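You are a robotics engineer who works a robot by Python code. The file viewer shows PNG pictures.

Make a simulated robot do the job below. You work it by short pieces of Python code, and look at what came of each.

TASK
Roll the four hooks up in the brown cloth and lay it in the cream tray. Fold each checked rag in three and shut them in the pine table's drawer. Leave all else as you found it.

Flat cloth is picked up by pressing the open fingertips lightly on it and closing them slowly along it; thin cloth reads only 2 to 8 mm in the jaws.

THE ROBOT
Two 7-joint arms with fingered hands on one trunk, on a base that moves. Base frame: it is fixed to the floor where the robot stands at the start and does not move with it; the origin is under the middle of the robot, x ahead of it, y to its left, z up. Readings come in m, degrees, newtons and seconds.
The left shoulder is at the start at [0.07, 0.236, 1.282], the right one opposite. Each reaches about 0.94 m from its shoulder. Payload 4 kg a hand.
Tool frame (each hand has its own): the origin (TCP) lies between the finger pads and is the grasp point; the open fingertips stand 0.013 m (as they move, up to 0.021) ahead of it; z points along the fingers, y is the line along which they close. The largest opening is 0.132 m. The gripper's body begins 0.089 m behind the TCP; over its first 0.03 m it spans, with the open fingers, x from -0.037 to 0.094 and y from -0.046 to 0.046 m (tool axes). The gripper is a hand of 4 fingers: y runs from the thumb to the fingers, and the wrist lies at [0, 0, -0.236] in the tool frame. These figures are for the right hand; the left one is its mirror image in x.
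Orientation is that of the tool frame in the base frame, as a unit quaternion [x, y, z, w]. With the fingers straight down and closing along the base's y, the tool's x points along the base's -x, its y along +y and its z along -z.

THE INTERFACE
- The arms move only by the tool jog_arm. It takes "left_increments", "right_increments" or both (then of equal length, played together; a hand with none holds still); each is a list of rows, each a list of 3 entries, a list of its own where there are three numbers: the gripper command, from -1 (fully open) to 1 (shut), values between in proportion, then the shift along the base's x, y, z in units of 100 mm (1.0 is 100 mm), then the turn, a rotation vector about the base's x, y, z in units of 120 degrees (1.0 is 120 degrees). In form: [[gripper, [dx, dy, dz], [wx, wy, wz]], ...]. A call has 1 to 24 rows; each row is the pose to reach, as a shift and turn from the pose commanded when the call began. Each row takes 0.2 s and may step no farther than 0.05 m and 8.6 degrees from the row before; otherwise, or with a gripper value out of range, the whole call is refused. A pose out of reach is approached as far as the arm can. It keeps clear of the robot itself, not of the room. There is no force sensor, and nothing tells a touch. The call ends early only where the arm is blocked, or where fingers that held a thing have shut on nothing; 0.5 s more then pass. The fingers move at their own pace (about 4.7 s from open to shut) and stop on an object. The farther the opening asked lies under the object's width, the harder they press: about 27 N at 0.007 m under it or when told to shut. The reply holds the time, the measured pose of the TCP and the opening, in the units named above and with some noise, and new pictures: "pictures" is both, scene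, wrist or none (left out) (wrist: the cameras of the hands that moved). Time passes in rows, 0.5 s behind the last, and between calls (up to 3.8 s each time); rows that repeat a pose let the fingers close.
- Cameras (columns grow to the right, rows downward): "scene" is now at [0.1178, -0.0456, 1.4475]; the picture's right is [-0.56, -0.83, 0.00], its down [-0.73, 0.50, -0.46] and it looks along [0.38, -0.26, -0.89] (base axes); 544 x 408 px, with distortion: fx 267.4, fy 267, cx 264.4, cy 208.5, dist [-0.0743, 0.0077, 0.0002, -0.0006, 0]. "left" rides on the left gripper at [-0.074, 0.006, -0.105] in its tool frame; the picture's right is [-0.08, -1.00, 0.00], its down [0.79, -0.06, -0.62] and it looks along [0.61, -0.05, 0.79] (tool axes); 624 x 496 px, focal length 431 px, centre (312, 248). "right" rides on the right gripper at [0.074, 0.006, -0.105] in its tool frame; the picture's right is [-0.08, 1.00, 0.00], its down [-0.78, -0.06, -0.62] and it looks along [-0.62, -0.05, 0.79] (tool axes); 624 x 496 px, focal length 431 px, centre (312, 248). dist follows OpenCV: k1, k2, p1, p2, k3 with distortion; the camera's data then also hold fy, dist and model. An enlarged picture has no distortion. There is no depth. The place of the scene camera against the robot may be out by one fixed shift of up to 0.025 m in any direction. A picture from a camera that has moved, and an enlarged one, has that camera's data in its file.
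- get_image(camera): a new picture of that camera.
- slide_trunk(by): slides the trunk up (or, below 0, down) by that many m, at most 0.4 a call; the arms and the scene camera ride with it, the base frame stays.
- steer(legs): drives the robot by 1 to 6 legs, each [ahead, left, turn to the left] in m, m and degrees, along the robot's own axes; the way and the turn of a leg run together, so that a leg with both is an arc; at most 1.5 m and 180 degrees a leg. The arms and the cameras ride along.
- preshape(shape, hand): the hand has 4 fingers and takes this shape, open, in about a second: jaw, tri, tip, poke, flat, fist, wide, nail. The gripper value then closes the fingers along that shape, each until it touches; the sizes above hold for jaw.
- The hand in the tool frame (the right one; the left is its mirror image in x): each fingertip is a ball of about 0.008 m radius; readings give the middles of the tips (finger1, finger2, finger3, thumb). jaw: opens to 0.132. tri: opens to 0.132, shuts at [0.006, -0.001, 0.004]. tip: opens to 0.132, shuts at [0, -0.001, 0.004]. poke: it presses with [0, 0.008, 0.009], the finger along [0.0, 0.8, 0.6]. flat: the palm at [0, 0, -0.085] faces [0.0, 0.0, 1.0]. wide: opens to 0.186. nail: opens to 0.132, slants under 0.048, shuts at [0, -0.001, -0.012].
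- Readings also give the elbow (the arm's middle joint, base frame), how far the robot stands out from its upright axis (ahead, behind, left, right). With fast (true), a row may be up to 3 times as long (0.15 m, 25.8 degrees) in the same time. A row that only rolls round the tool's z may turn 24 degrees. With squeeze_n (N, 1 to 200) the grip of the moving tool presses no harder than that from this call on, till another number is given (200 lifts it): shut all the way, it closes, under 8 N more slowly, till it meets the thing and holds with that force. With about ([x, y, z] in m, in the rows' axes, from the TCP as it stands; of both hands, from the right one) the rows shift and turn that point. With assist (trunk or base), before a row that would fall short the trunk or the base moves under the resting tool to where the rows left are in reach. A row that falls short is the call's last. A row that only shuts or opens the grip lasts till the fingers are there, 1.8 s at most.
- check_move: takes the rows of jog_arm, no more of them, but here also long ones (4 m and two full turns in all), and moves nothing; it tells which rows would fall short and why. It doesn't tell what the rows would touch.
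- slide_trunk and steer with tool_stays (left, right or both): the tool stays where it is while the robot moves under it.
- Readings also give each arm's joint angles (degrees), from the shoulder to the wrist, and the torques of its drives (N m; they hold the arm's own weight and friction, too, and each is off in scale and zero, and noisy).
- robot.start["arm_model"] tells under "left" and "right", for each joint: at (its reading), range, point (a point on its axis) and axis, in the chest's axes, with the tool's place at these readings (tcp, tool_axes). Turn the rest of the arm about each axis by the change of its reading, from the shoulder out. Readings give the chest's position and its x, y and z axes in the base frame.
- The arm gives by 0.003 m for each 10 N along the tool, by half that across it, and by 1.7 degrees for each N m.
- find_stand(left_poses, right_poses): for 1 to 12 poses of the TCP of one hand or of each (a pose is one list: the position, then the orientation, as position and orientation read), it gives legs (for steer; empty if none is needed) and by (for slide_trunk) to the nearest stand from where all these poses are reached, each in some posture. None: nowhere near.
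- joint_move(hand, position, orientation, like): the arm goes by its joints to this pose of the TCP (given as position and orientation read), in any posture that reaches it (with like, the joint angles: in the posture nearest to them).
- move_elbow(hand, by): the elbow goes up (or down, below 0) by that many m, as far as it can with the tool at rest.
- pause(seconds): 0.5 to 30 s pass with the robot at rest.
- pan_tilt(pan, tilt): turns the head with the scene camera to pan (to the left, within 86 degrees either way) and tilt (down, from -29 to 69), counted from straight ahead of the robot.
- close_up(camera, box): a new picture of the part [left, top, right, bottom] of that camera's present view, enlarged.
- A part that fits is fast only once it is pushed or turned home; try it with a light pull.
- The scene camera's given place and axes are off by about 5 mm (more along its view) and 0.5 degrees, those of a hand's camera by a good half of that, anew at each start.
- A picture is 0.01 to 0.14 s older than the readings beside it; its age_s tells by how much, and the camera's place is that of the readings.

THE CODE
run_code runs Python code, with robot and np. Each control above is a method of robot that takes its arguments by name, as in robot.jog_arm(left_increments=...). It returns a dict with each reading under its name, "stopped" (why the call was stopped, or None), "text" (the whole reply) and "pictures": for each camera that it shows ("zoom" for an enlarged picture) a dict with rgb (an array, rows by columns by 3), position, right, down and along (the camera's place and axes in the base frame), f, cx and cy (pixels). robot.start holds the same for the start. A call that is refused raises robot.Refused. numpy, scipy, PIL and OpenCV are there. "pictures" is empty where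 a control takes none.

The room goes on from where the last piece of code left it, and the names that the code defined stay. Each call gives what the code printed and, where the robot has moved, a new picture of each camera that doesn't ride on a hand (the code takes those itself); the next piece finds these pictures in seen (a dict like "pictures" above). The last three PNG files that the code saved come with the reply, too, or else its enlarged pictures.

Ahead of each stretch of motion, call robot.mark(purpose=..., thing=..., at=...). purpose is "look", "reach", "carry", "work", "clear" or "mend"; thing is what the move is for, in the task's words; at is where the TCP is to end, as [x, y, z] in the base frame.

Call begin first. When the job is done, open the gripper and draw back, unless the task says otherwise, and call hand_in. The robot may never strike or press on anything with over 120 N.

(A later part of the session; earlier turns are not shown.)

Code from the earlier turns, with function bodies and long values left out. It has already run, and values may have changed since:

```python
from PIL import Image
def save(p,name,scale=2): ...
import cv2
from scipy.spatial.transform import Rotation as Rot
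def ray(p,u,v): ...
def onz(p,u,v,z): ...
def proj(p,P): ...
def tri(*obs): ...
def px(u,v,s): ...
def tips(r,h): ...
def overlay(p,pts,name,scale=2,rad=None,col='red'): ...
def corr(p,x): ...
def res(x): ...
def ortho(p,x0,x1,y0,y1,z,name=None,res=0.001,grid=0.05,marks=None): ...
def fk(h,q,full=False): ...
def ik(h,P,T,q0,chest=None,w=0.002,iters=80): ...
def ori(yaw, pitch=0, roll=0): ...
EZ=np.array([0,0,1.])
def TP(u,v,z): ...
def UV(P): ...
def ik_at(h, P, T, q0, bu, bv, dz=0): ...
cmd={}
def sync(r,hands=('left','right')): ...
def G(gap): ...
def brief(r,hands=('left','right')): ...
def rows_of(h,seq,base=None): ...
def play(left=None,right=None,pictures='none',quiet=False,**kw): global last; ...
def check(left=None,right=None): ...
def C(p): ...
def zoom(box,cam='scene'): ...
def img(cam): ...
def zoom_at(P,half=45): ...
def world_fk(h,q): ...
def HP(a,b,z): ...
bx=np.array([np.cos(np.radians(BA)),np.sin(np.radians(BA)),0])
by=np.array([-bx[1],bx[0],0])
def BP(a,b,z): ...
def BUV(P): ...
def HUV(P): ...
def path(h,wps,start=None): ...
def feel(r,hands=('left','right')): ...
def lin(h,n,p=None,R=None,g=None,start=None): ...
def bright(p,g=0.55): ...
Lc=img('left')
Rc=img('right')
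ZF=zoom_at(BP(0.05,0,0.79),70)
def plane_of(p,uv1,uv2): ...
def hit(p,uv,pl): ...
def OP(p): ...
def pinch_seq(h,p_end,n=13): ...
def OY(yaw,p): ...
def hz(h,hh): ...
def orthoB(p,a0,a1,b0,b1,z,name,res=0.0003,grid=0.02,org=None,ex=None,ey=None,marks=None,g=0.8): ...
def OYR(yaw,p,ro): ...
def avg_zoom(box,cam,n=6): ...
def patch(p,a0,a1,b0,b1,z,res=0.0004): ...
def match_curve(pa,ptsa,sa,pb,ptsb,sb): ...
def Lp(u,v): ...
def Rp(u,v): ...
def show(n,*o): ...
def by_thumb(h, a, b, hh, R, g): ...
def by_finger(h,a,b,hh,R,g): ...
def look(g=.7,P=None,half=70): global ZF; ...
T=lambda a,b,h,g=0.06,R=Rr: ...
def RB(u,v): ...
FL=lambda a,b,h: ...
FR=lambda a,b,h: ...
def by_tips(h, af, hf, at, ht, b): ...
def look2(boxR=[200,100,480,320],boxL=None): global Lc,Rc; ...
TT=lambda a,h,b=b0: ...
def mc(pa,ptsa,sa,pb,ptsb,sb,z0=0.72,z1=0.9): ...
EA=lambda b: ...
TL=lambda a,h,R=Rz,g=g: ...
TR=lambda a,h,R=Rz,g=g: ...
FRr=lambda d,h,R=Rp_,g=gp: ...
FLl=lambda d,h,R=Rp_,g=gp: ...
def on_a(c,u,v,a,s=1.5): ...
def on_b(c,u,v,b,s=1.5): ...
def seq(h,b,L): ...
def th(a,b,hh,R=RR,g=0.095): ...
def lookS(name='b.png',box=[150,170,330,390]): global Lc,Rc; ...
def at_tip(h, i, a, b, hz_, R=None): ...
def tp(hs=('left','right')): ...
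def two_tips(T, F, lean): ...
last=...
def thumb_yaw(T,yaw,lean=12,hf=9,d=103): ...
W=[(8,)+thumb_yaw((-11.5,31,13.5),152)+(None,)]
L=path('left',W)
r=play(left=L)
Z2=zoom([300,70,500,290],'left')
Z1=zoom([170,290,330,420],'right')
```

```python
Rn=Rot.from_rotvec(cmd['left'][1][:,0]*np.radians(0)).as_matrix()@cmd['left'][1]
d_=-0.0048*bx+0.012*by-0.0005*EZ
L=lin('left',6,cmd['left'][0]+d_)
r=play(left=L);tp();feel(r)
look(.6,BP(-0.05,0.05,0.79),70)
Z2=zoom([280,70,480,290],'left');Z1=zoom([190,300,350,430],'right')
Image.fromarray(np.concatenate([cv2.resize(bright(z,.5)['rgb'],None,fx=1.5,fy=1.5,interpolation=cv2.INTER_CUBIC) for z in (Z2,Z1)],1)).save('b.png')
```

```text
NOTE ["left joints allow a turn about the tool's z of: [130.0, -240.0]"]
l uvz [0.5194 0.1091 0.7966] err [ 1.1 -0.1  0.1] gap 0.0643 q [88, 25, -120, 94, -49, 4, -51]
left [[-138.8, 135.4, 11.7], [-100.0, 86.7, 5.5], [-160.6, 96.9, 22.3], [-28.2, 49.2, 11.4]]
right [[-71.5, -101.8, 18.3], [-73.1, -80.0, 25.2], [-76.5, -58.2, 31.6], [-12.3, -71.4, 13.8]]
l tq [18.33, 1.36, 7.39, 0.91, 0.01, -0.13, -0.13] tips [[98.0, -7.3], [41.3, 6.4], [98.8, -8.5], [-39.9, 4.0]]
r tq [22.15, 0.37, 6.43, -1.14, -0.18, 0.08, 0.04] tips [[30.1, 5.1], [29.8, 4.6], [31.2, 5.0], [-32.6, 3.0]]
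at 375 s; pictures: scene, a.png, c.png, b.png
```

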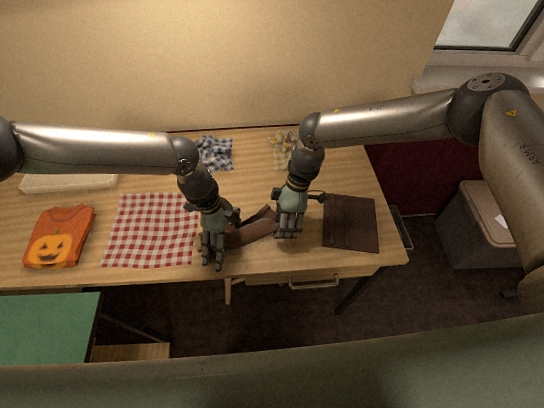

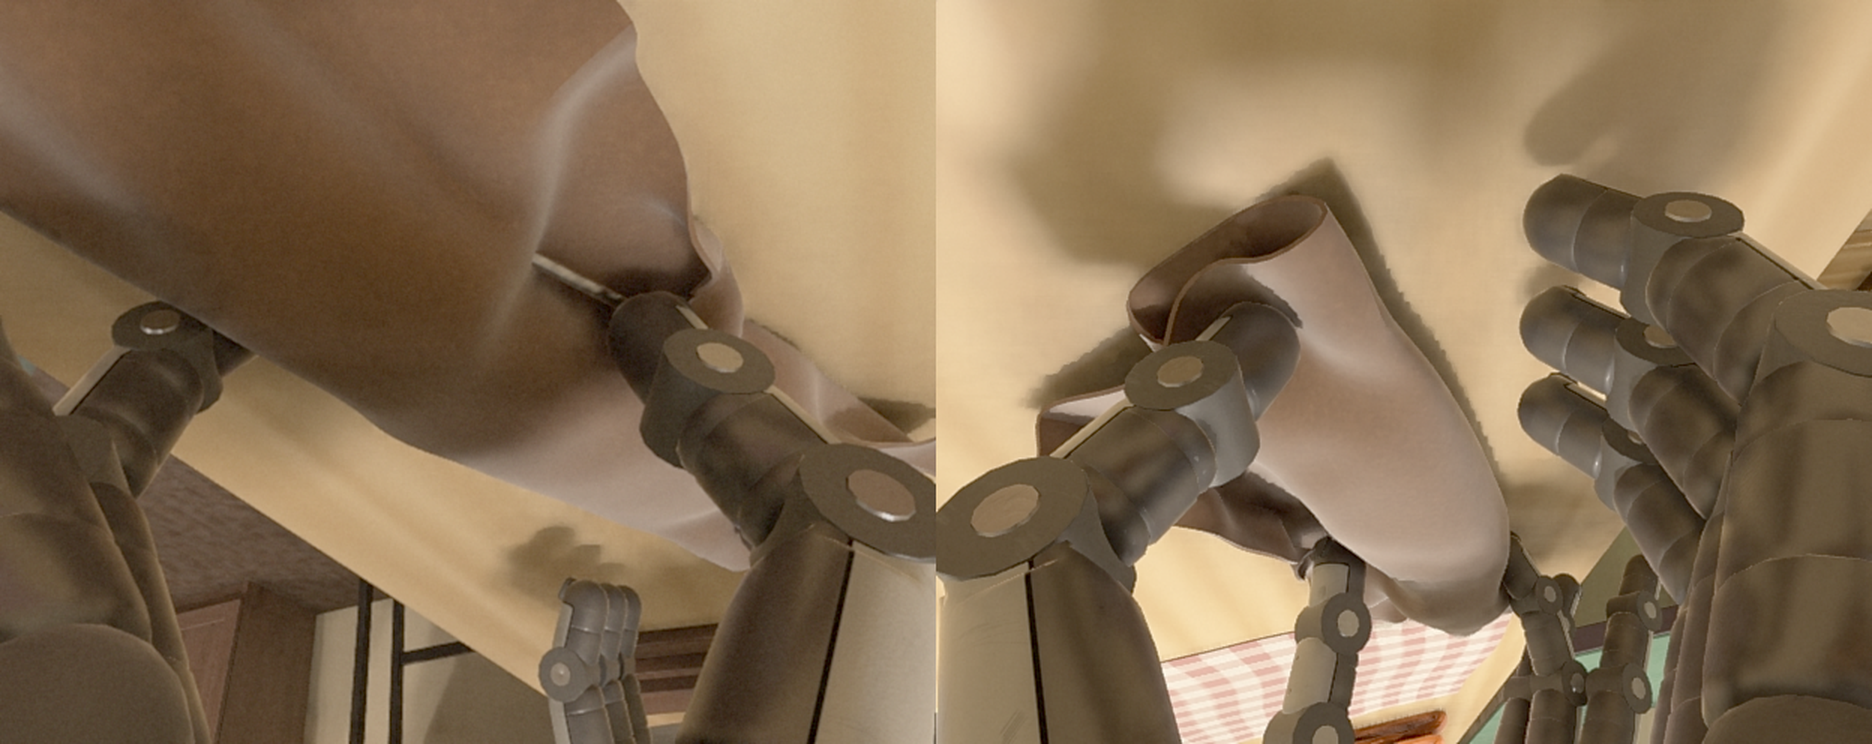

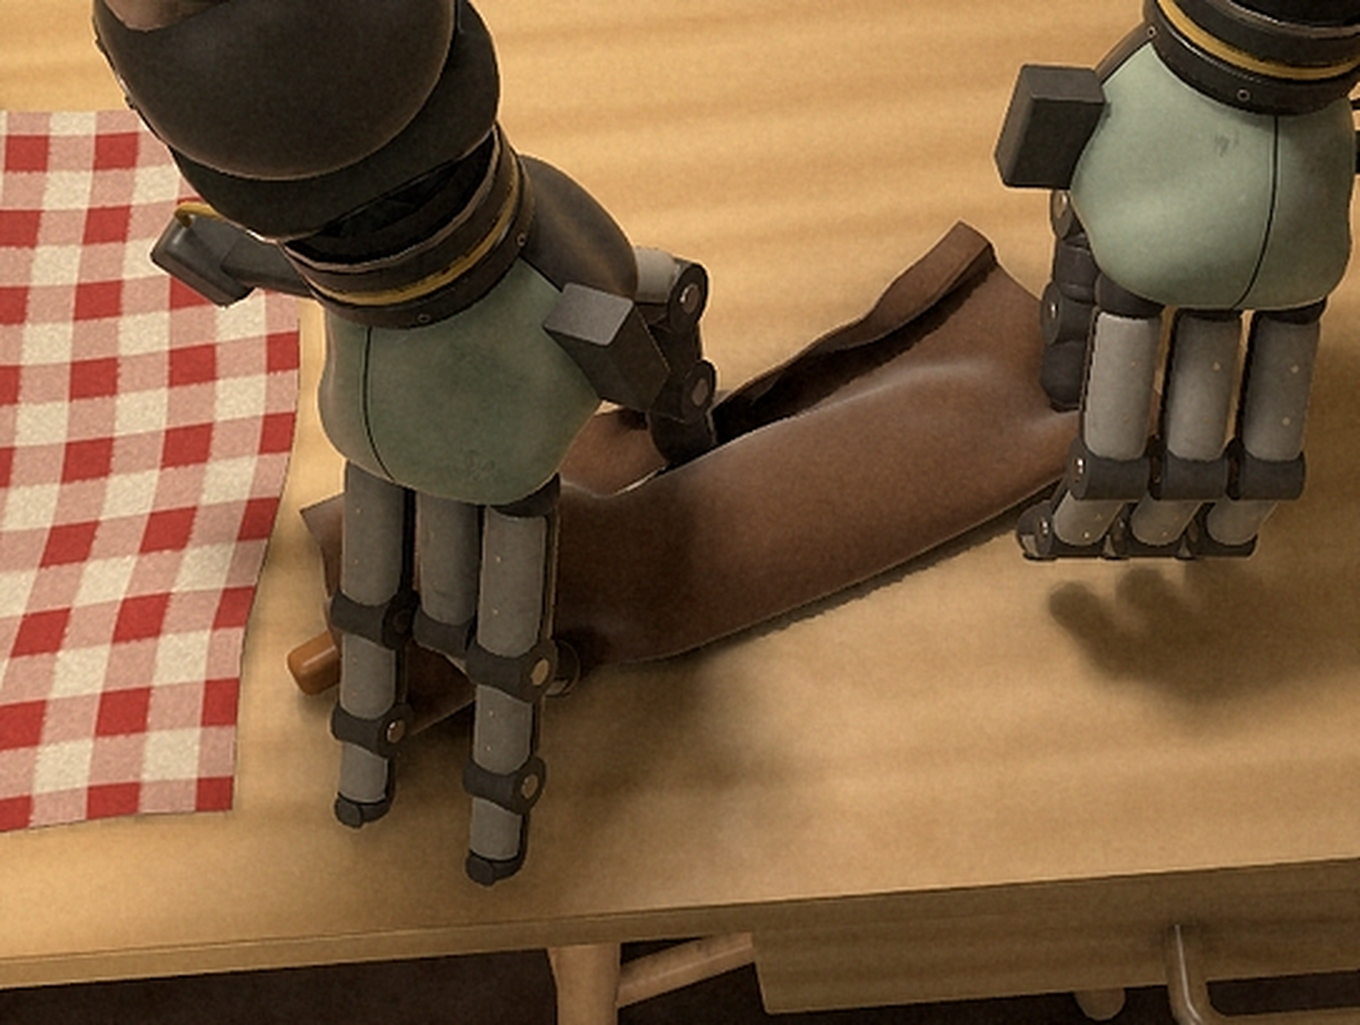

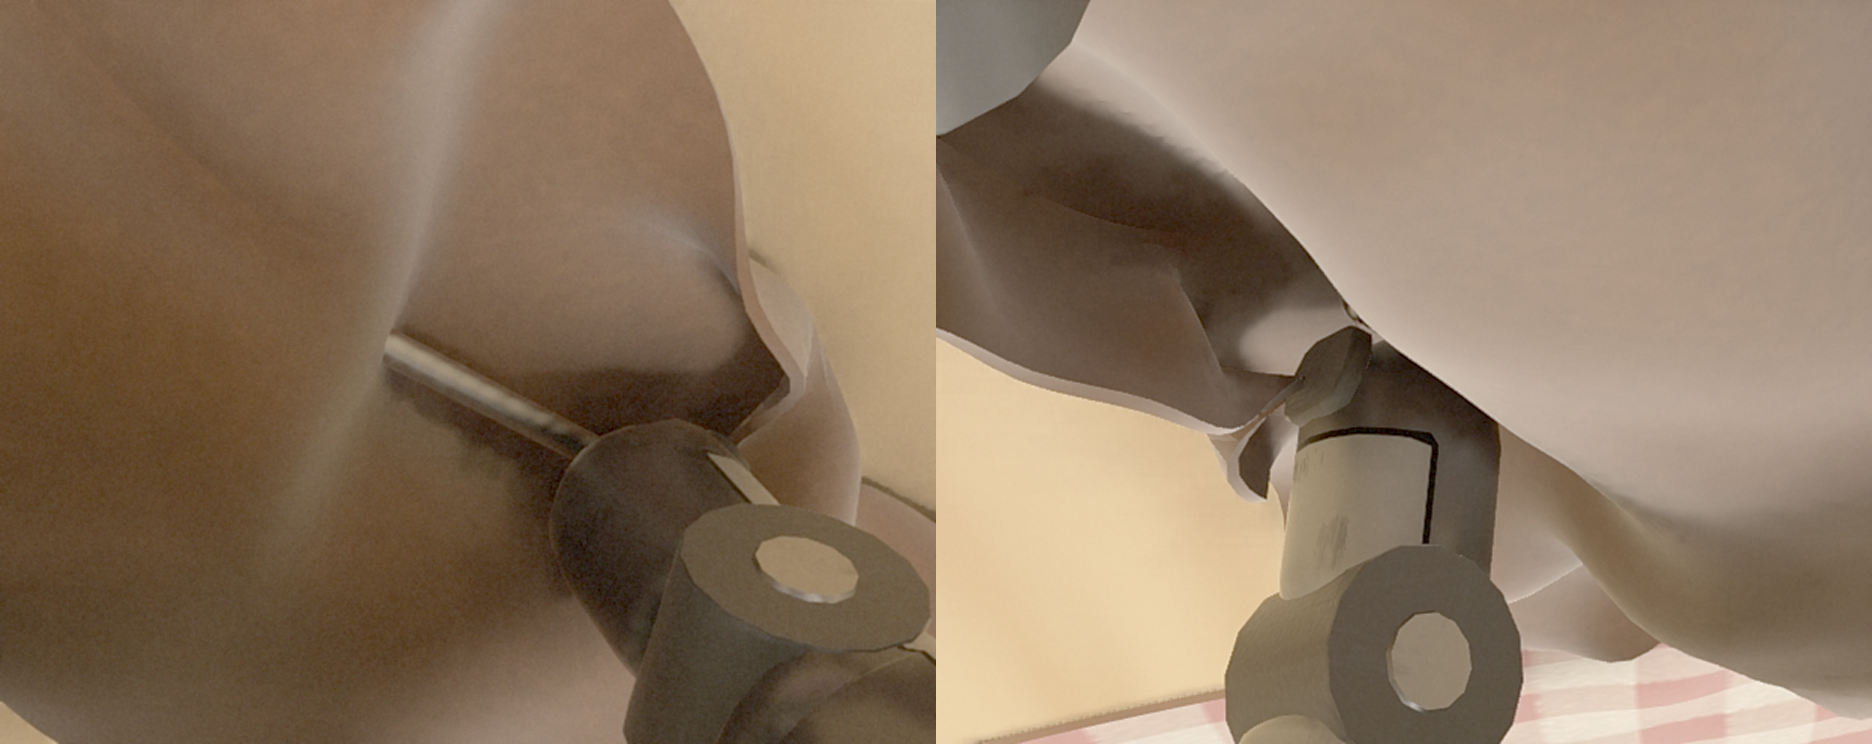

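```python
p0=cmd['left'][0]
p2,R2,_=two_tips((-62,182,52),(-130,156,52),14)
L=path('left',[(3,p0+[0,0,0.002],None,0.100),(4,p0+[0,0,0.034]+0.006*by,None,0.100),(9,p2,R2,0.058)]);L+=[L[-1]]
check(left=L)
r=play(left=L);tp()
look(.6,BP(-0.05,0.07,0.79),70)
```

```text
every row is in reach
left fingertips at the last pose, as now bent (base frame): [[0.405, 0.163, 0.841], [0.467, 0.151, 0.833], [0.415, 0.119, 0.853], [0.546, 0.171, 0.835]]
NOTE ["left joints allow a turn about the tool's z of: [170.0, -190.0]"]
l uvz [0.4881 0.2116 0.8387] err [ 0.7  0.8 -0.8] gap 0.0548 q [89, 49, -116, 114, -52, -9, -11]
left [[-201.5, 157.7, 63.0], [-128.7, 156.8, 50.6], [-186.0, 116.4, 72.8], [-61.7, 183.1, 53.2]]
right [[-71.1, -102.2, 18.5], [-72.6, -80.4, 25.4], [-76.0, -58.6, 31.7], [-11.8, -72.1, 13.8]]
at 379 s; pictures: scene, a.png, c.png
```

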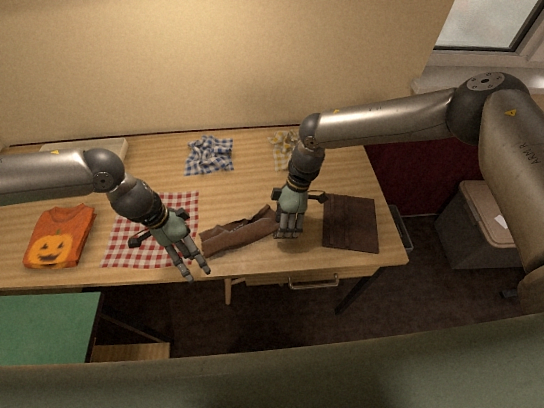

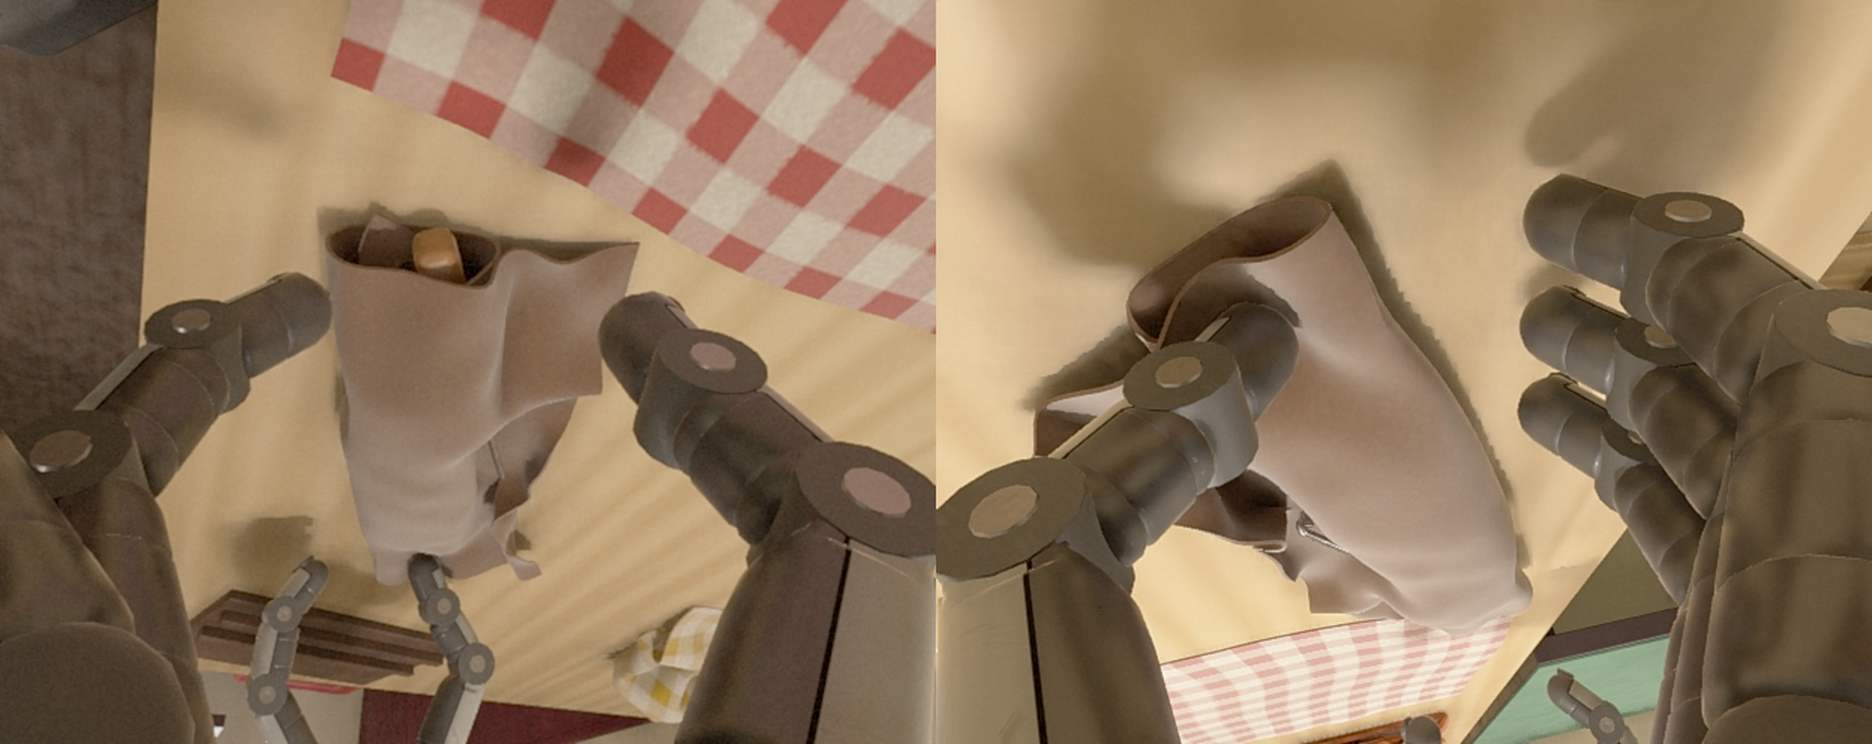

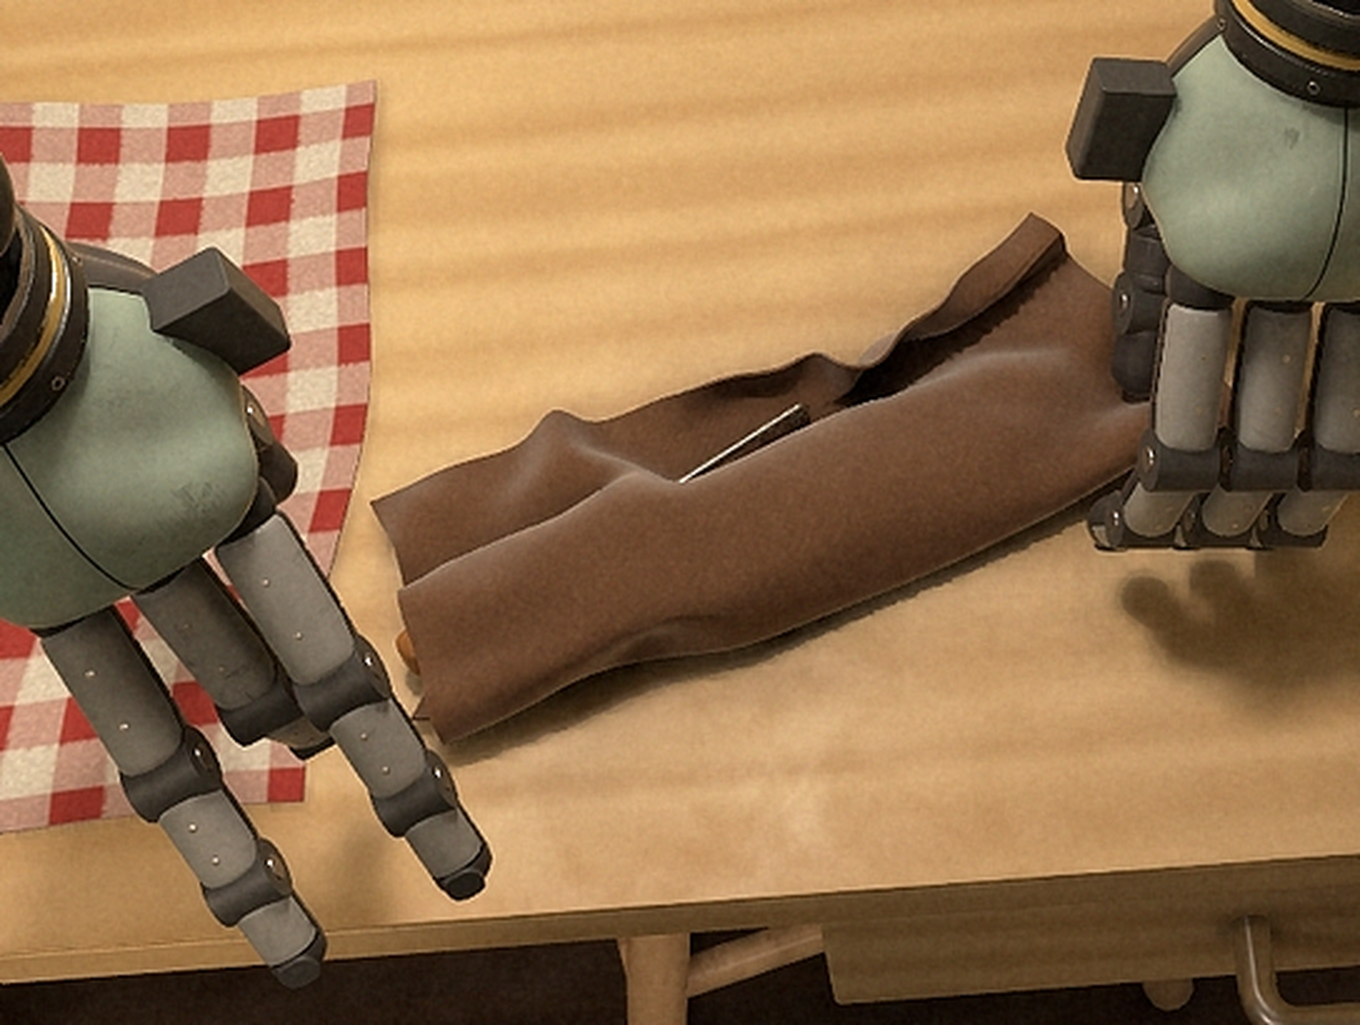

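```python
Z2=zoom([280,260,400,360],'left');Z1=zoom([190,300,330,410],'right')
Image.fromarray(np.concatenate([cv2.resize(bright(z,.5)['rgb'],None,fx=1.5,fy=1.5,interpolation=cv2.INTER_CUBIC) for z in (Z2,Z1)],1)).save('b.png')
Z3=zoom([210,120,350,220],'left');Image.fromarray(cv2.resize(bright(Z3,.5)['rgb'],None,fx=2,fy=2,interpolation=cv2.INTER_CUBIC)).save('a.png')
orthoB(ZF,-0.16,0.07,-0.12,0.20,0.793,'c.png',res=0.00025)
show('tip',(Lc,*px(503,478,1.5)),(Rc,*px(1300-936,526,1.5)),(ZF,*px(802,407,2.5)))
show('tip',(Lc,*px(503,478,1.5)),(Rc,*px(1300-936,526,1.5)))
show('butt',(Lc,*px(433,240,1.5)),(ZF,*px(399,650,2.5)))
```

```text
tip [-18.  37.   5.] [0.0026, 0.002, 0.0021]
tip [-19.  41.   5.] [0.0011, 0.0011]
butt [-97. 152.   9.] [0.0024, 0.0024]
at 379 s; pictures: b.png, a.png, c.png
```

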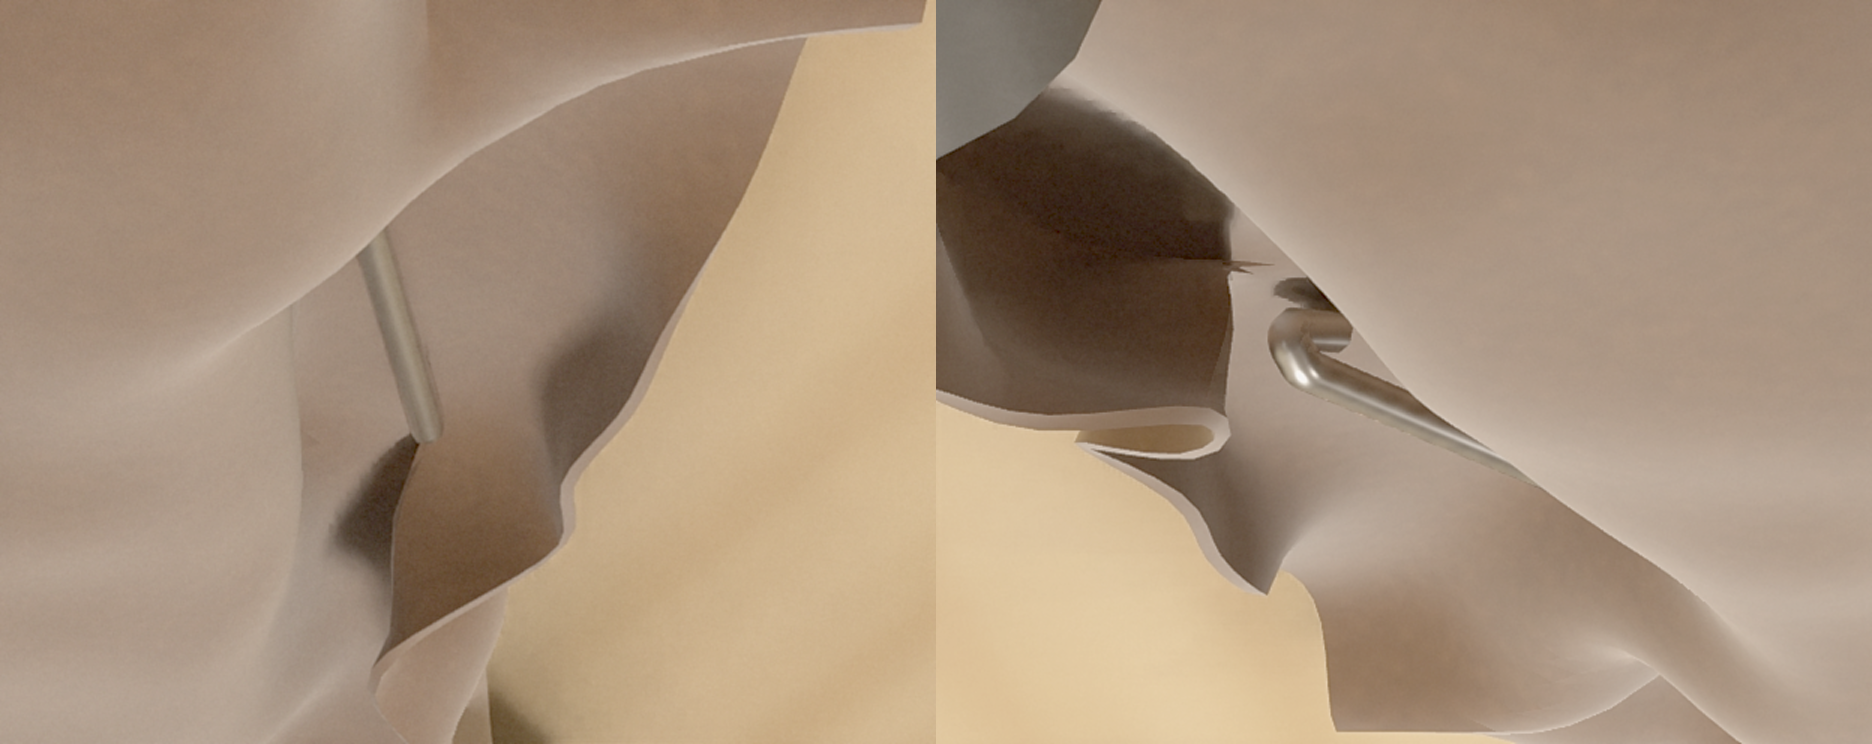

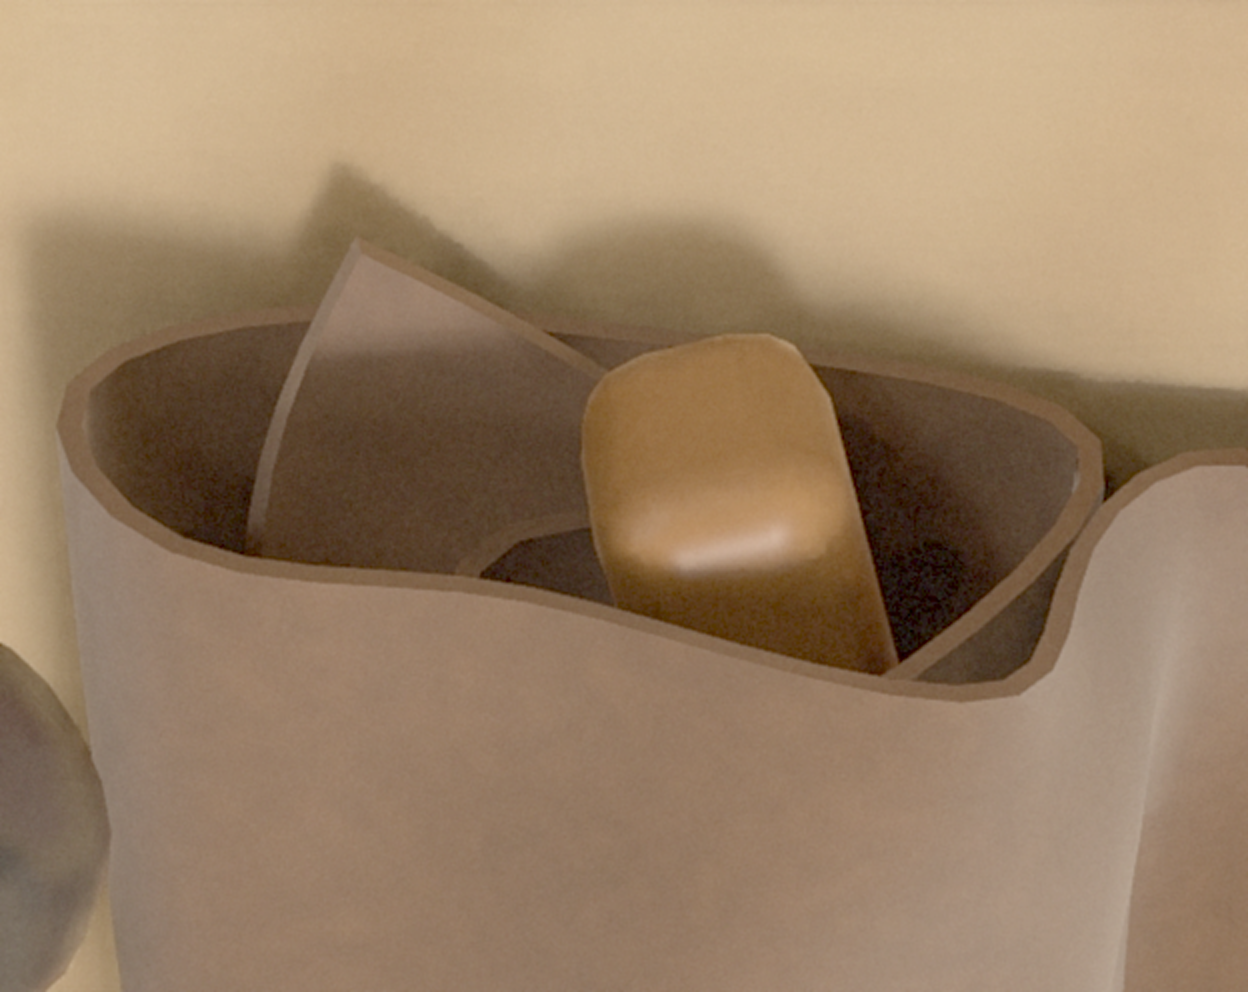

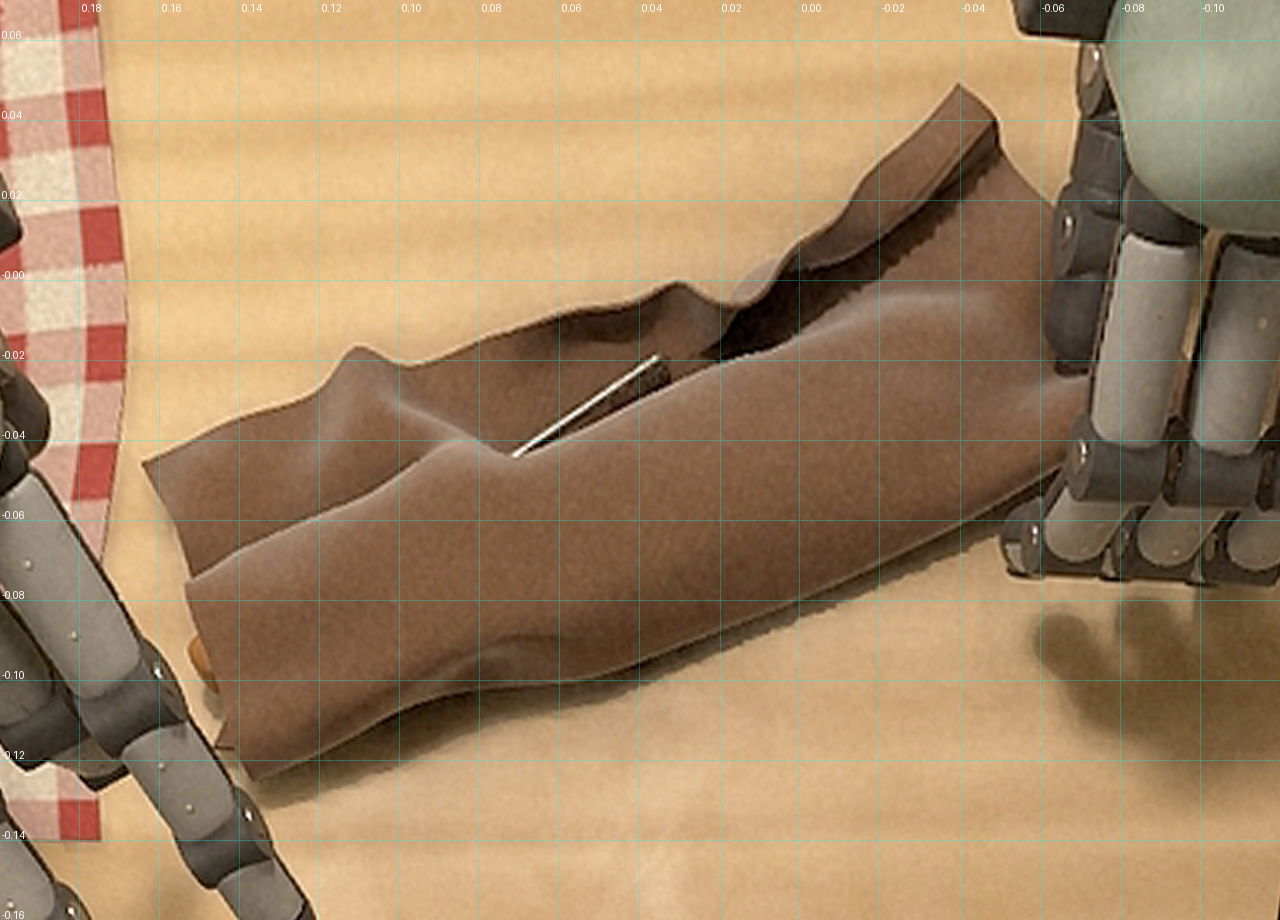

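```python
for hh in(6,8,10):print(hh,np.round(BUV(onz(Z3,*px(712,450,2),0.783+hh/1e3))*1000,1))
def pinch_pose(c,yaw,lean,hh,pitch=-3,d=40):
    y=np.array([np.cos(np.radians(yaw)),np.sin(np.radians(yaw))]);dz=-np.sin(np.radians(pitch))*d/2
    T=np.array(c)-y*d/2;F=np.array(c)+y*d/2
    return two_tips((T[0],T[1],hh-dz),(F[0],F[1],hh+dz),lean)
p,R,g=pinch_pose((-101,158),210,27,10);print(g)
L=path('left',[(4,p+[0,0,0.016]+0.004*by,R,0.032),(4,p,R,0.024)]);L+=[L[-1]]
check(left=L)
r=play(left=L);tp()
look(.6,BP(-0.08,0.12,0.79),50)
Z3=zoom([210,120,450,310],'left');Image.fromarray(cv2.resize(bright(Z3,.5)['rgb'],None,fx=2,fy=2,interpolation=cv2.INTER_CUBIC)).save('b.png')
```

```text
6 [-97.5 148.6 789. ]
8 [-98.1 150.3 791. ]
10 [-98.7 151.9 793. ]
0.022054743585565275
every row is in reach
left fingertips at the last pose, as now bent (base frame): [[0.396, 0.137, 0.802], [0.469, 0.138, 0.794], [0.413, 0.1, 0.823], [0.535, 0.166, 0.792]]
NOTE ["left joints allow a turn about the tool's z of: [160.0, -190.0]"]
l uvz [0.482  0.2013 0.7968] err [ 0.2  0.7 -0.4] gap 0.026 q [78, 57, -115, 113, -32, -11, -16]
left [[-201.3, 131.6, 17.0], [-118.8, 147.6, 10.6], [-181.8, 96.3, 37.9], [-83.2, 169.9, 8.6]]
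right [[-71.3, -102.1, 18.8], [-72.8, -80.3, 25.6], [-76.2, -58.5, 31.9], [-12.7, -71.8, 13.7]]
at 382 s; pictures: scene, a.png, c.png, b.png
```

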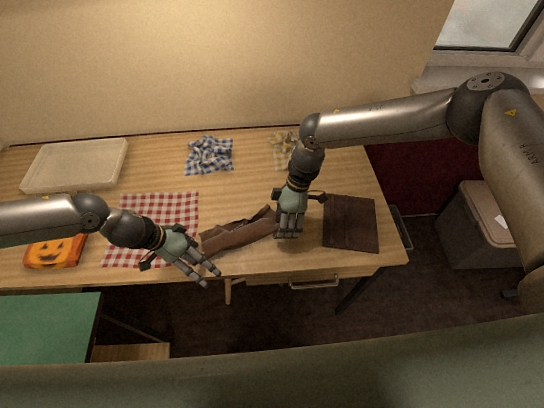

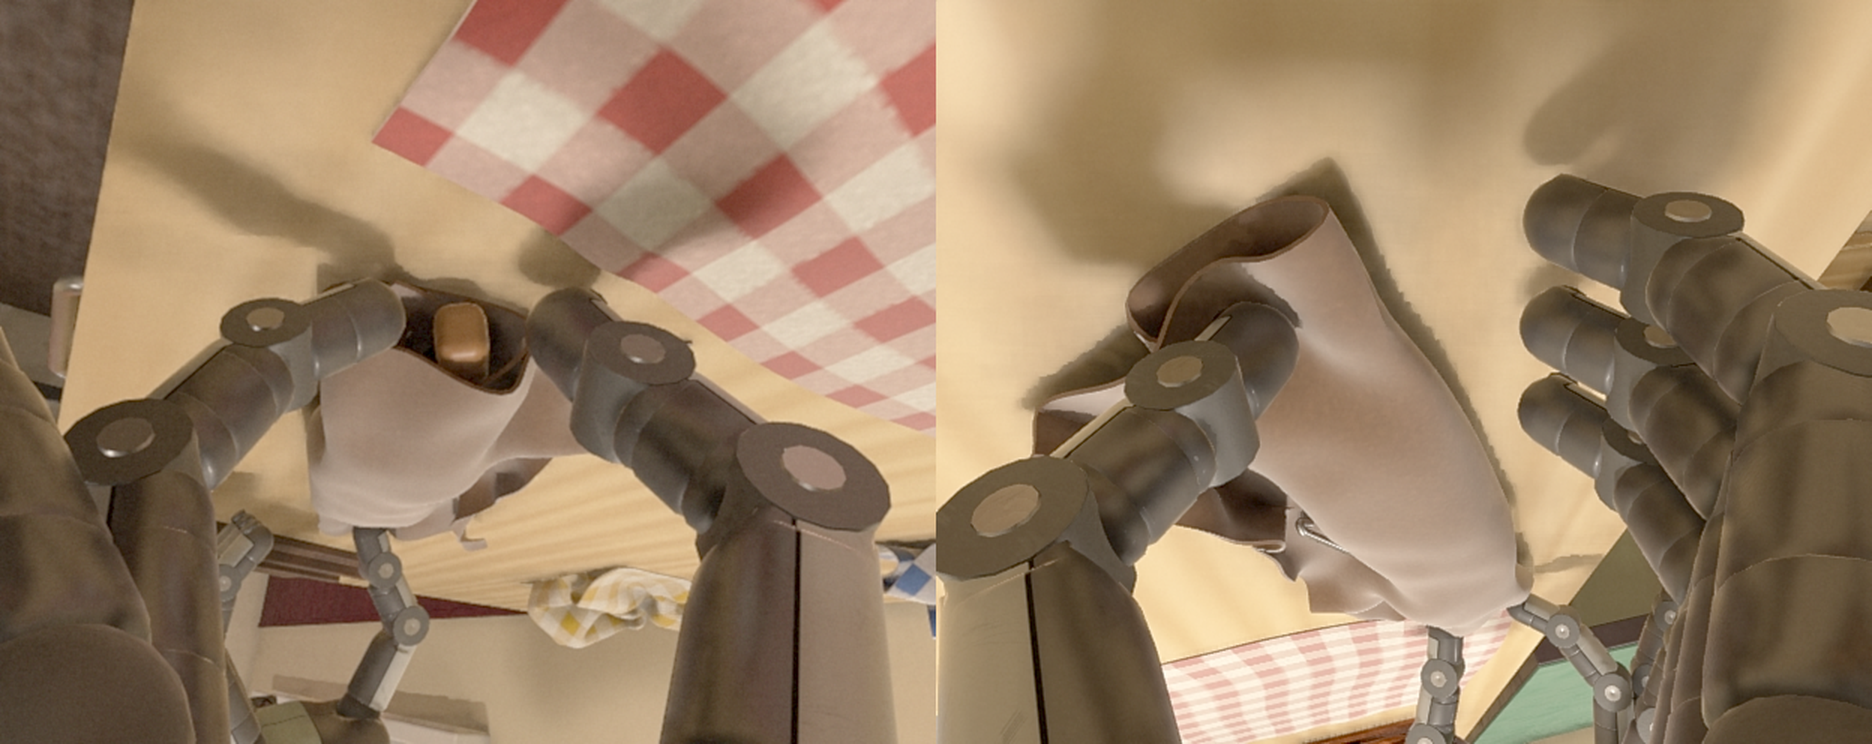

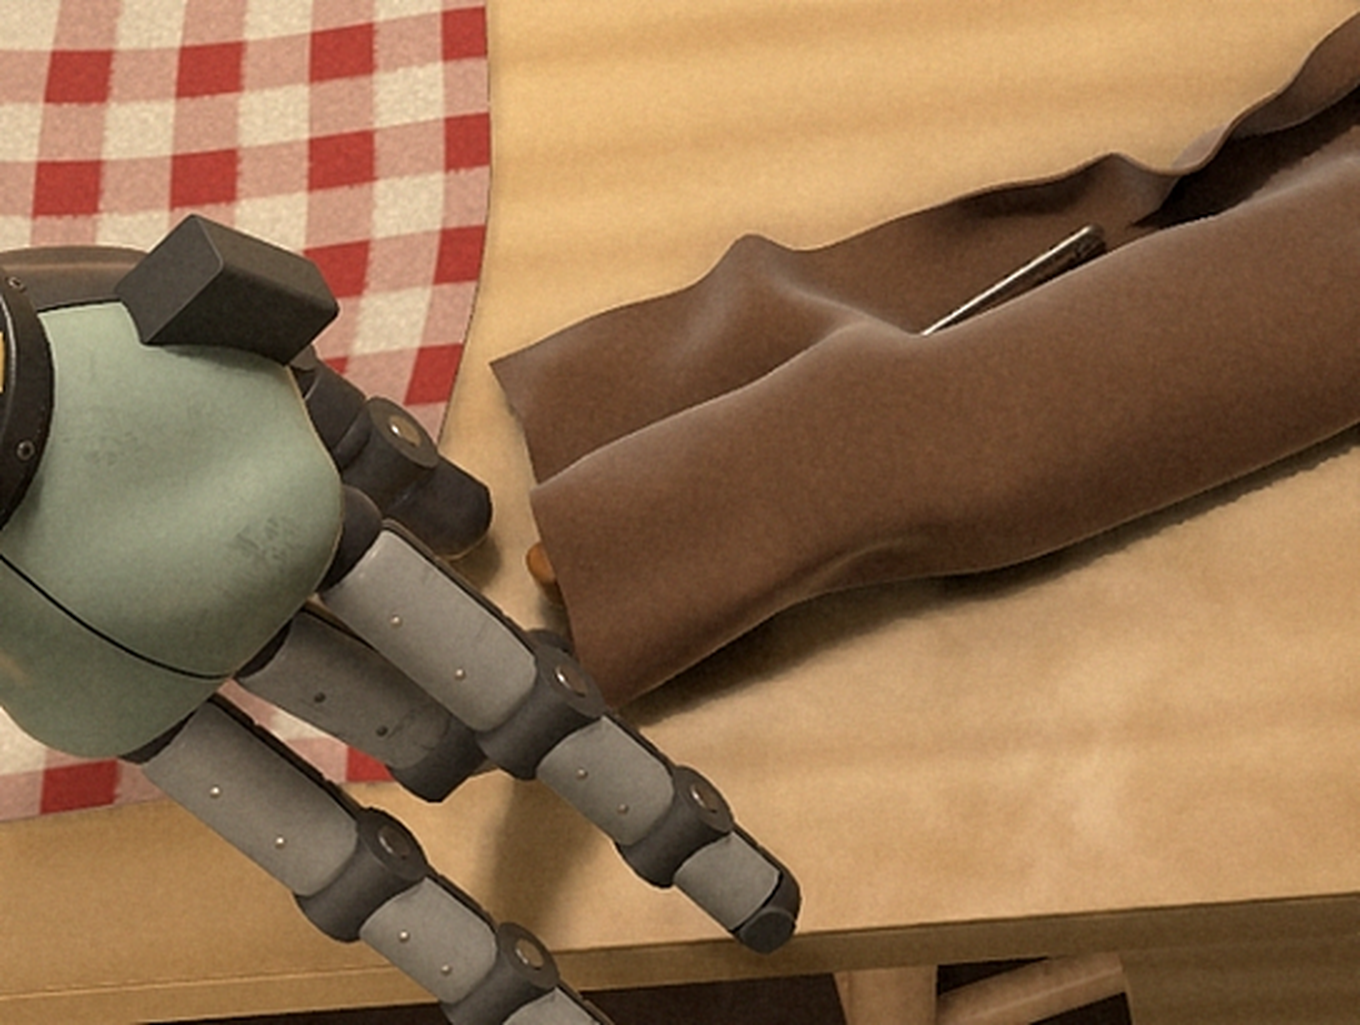

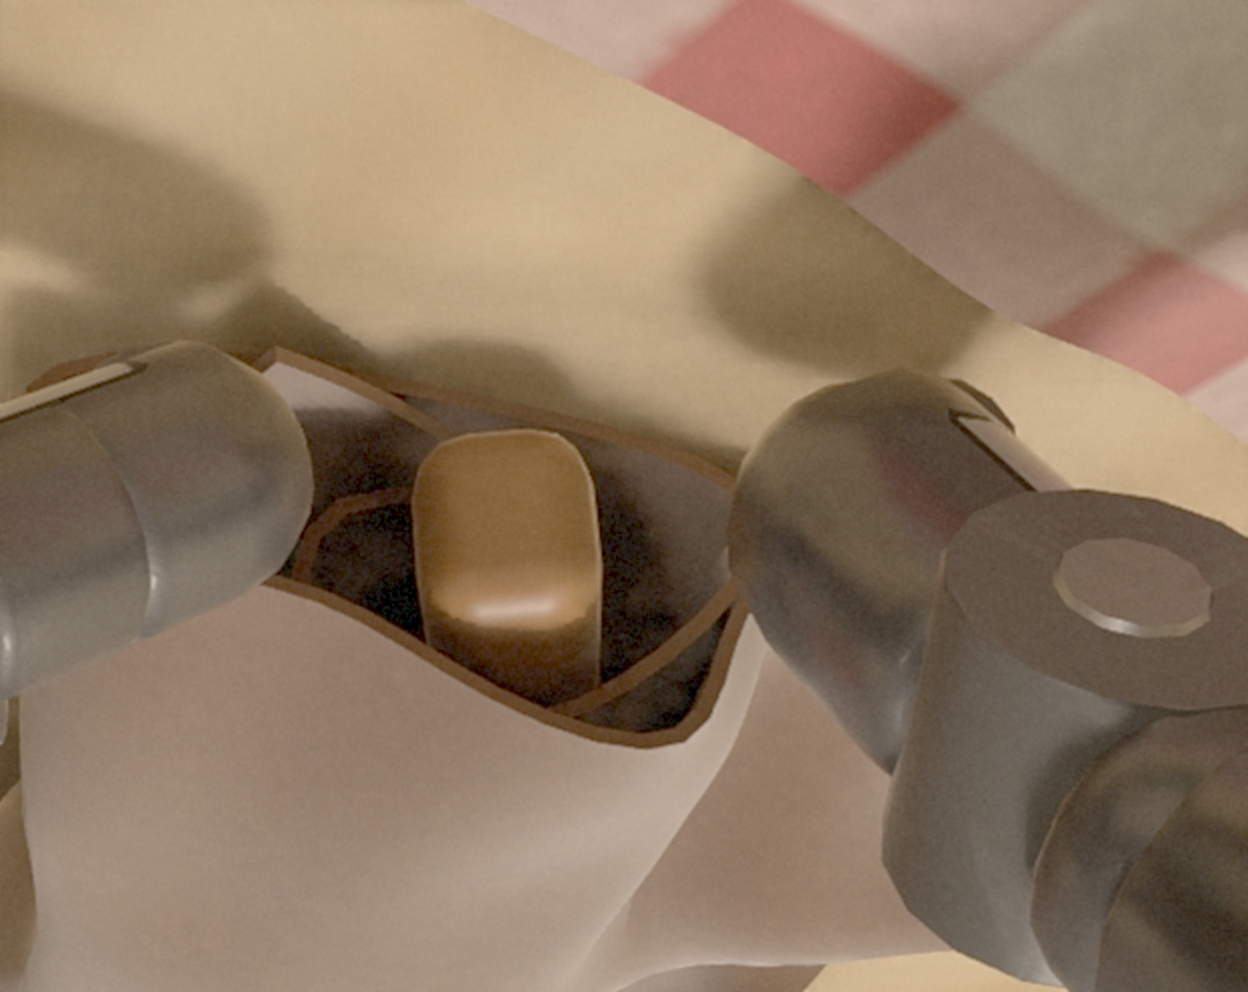

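```python
for hh in(4,6,8,10):print(hh,np.round(BUV(onz(Z3,*px(507,515,2),0.783+hh/1e3))*1000,1))
T_=tips(last,'left');print(proj(Z3,T_[[1,3]])*2)
show('corner',(Z3,*px(277,350,2)),(ZF,*px(572,668,2.5)))
for n_,uv in(('bottom edge',(520,412)),('bottom far',(735,480))):print(n_,np.round(BUV(onz(Z3,*px(*uv,2),0.7815))*1000,1))
show('top far',(Z3,*px(660,742,2)),(ZF,*px(531,490,2.5)))
show('butt',(Z3,*px(507,515,2)),(ZF,*px(533,570,2.5)))
```

```text
4 [-97.1 147.8 787. ]
6 [-99.  150.8 789. ]
8 [-100.8  153.9  791. ]
10 [-102.6  157.   793. ]
[[190.8655 487.8729]
 [899.012  525.2519]]
corner [-113.  144.   -3.] [0.0008, 0.0008]
bottom edge [-99.  151.1 781.5]
bottom far [-83.4 153.9 781.5]
top far [-83. 150.  18.] [0.0022, 0.0022]
butt [-97. 151.   7.] [0.0026, 0.0026]
at 382 s; pictures: none, as the robot has not moved
```

```python
p1,R,g=pinch_pose((-99.5,154.5),212,27,7.5)
p2,R,g=pinch_pose((-93.3,144.8),212,27,7.5)
L=path('left',[(2,p1,R,0.017),(1,None,None,None),(4,p2,R,0.017)]);L+=[L[-1]]
r=play(left=L);tp()
look(.6,BP(-0.08,0.12,0.79),50)
Z3=zoom([210,120,450,310],'left');Image.fromarray(cv2.resize(bright(Z3,.5)['rgb'],None,fx=2,fy=2,interpolation=cv2.INTER_CUBIC)).save('b.png')
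```

```text
NOTE ["left joints allow a turn about the tool's z of: [170.0, -190.0]"]
l uvz [0.4896 0.1882 0.7937] err [ 0.5  1.  -1. ] gap 0.0168 q [78, 55, -116, 113, -31, -13, -13]
left [[-194.8, 114.0, 15.0], [-107.9, 136.5, 7.2], [-169.1, 81.1, 33.4], [-78.2, 155.4, 6.3]]
right [[-71.1, -102.1, 18.9], [-72.6, -80.2, 25.7], [-76.0, -58.4, 32.0], [-12.5, -71.8, 13.8]]
at 384 s; pictures: scene, a.png, c.png, b.png
```

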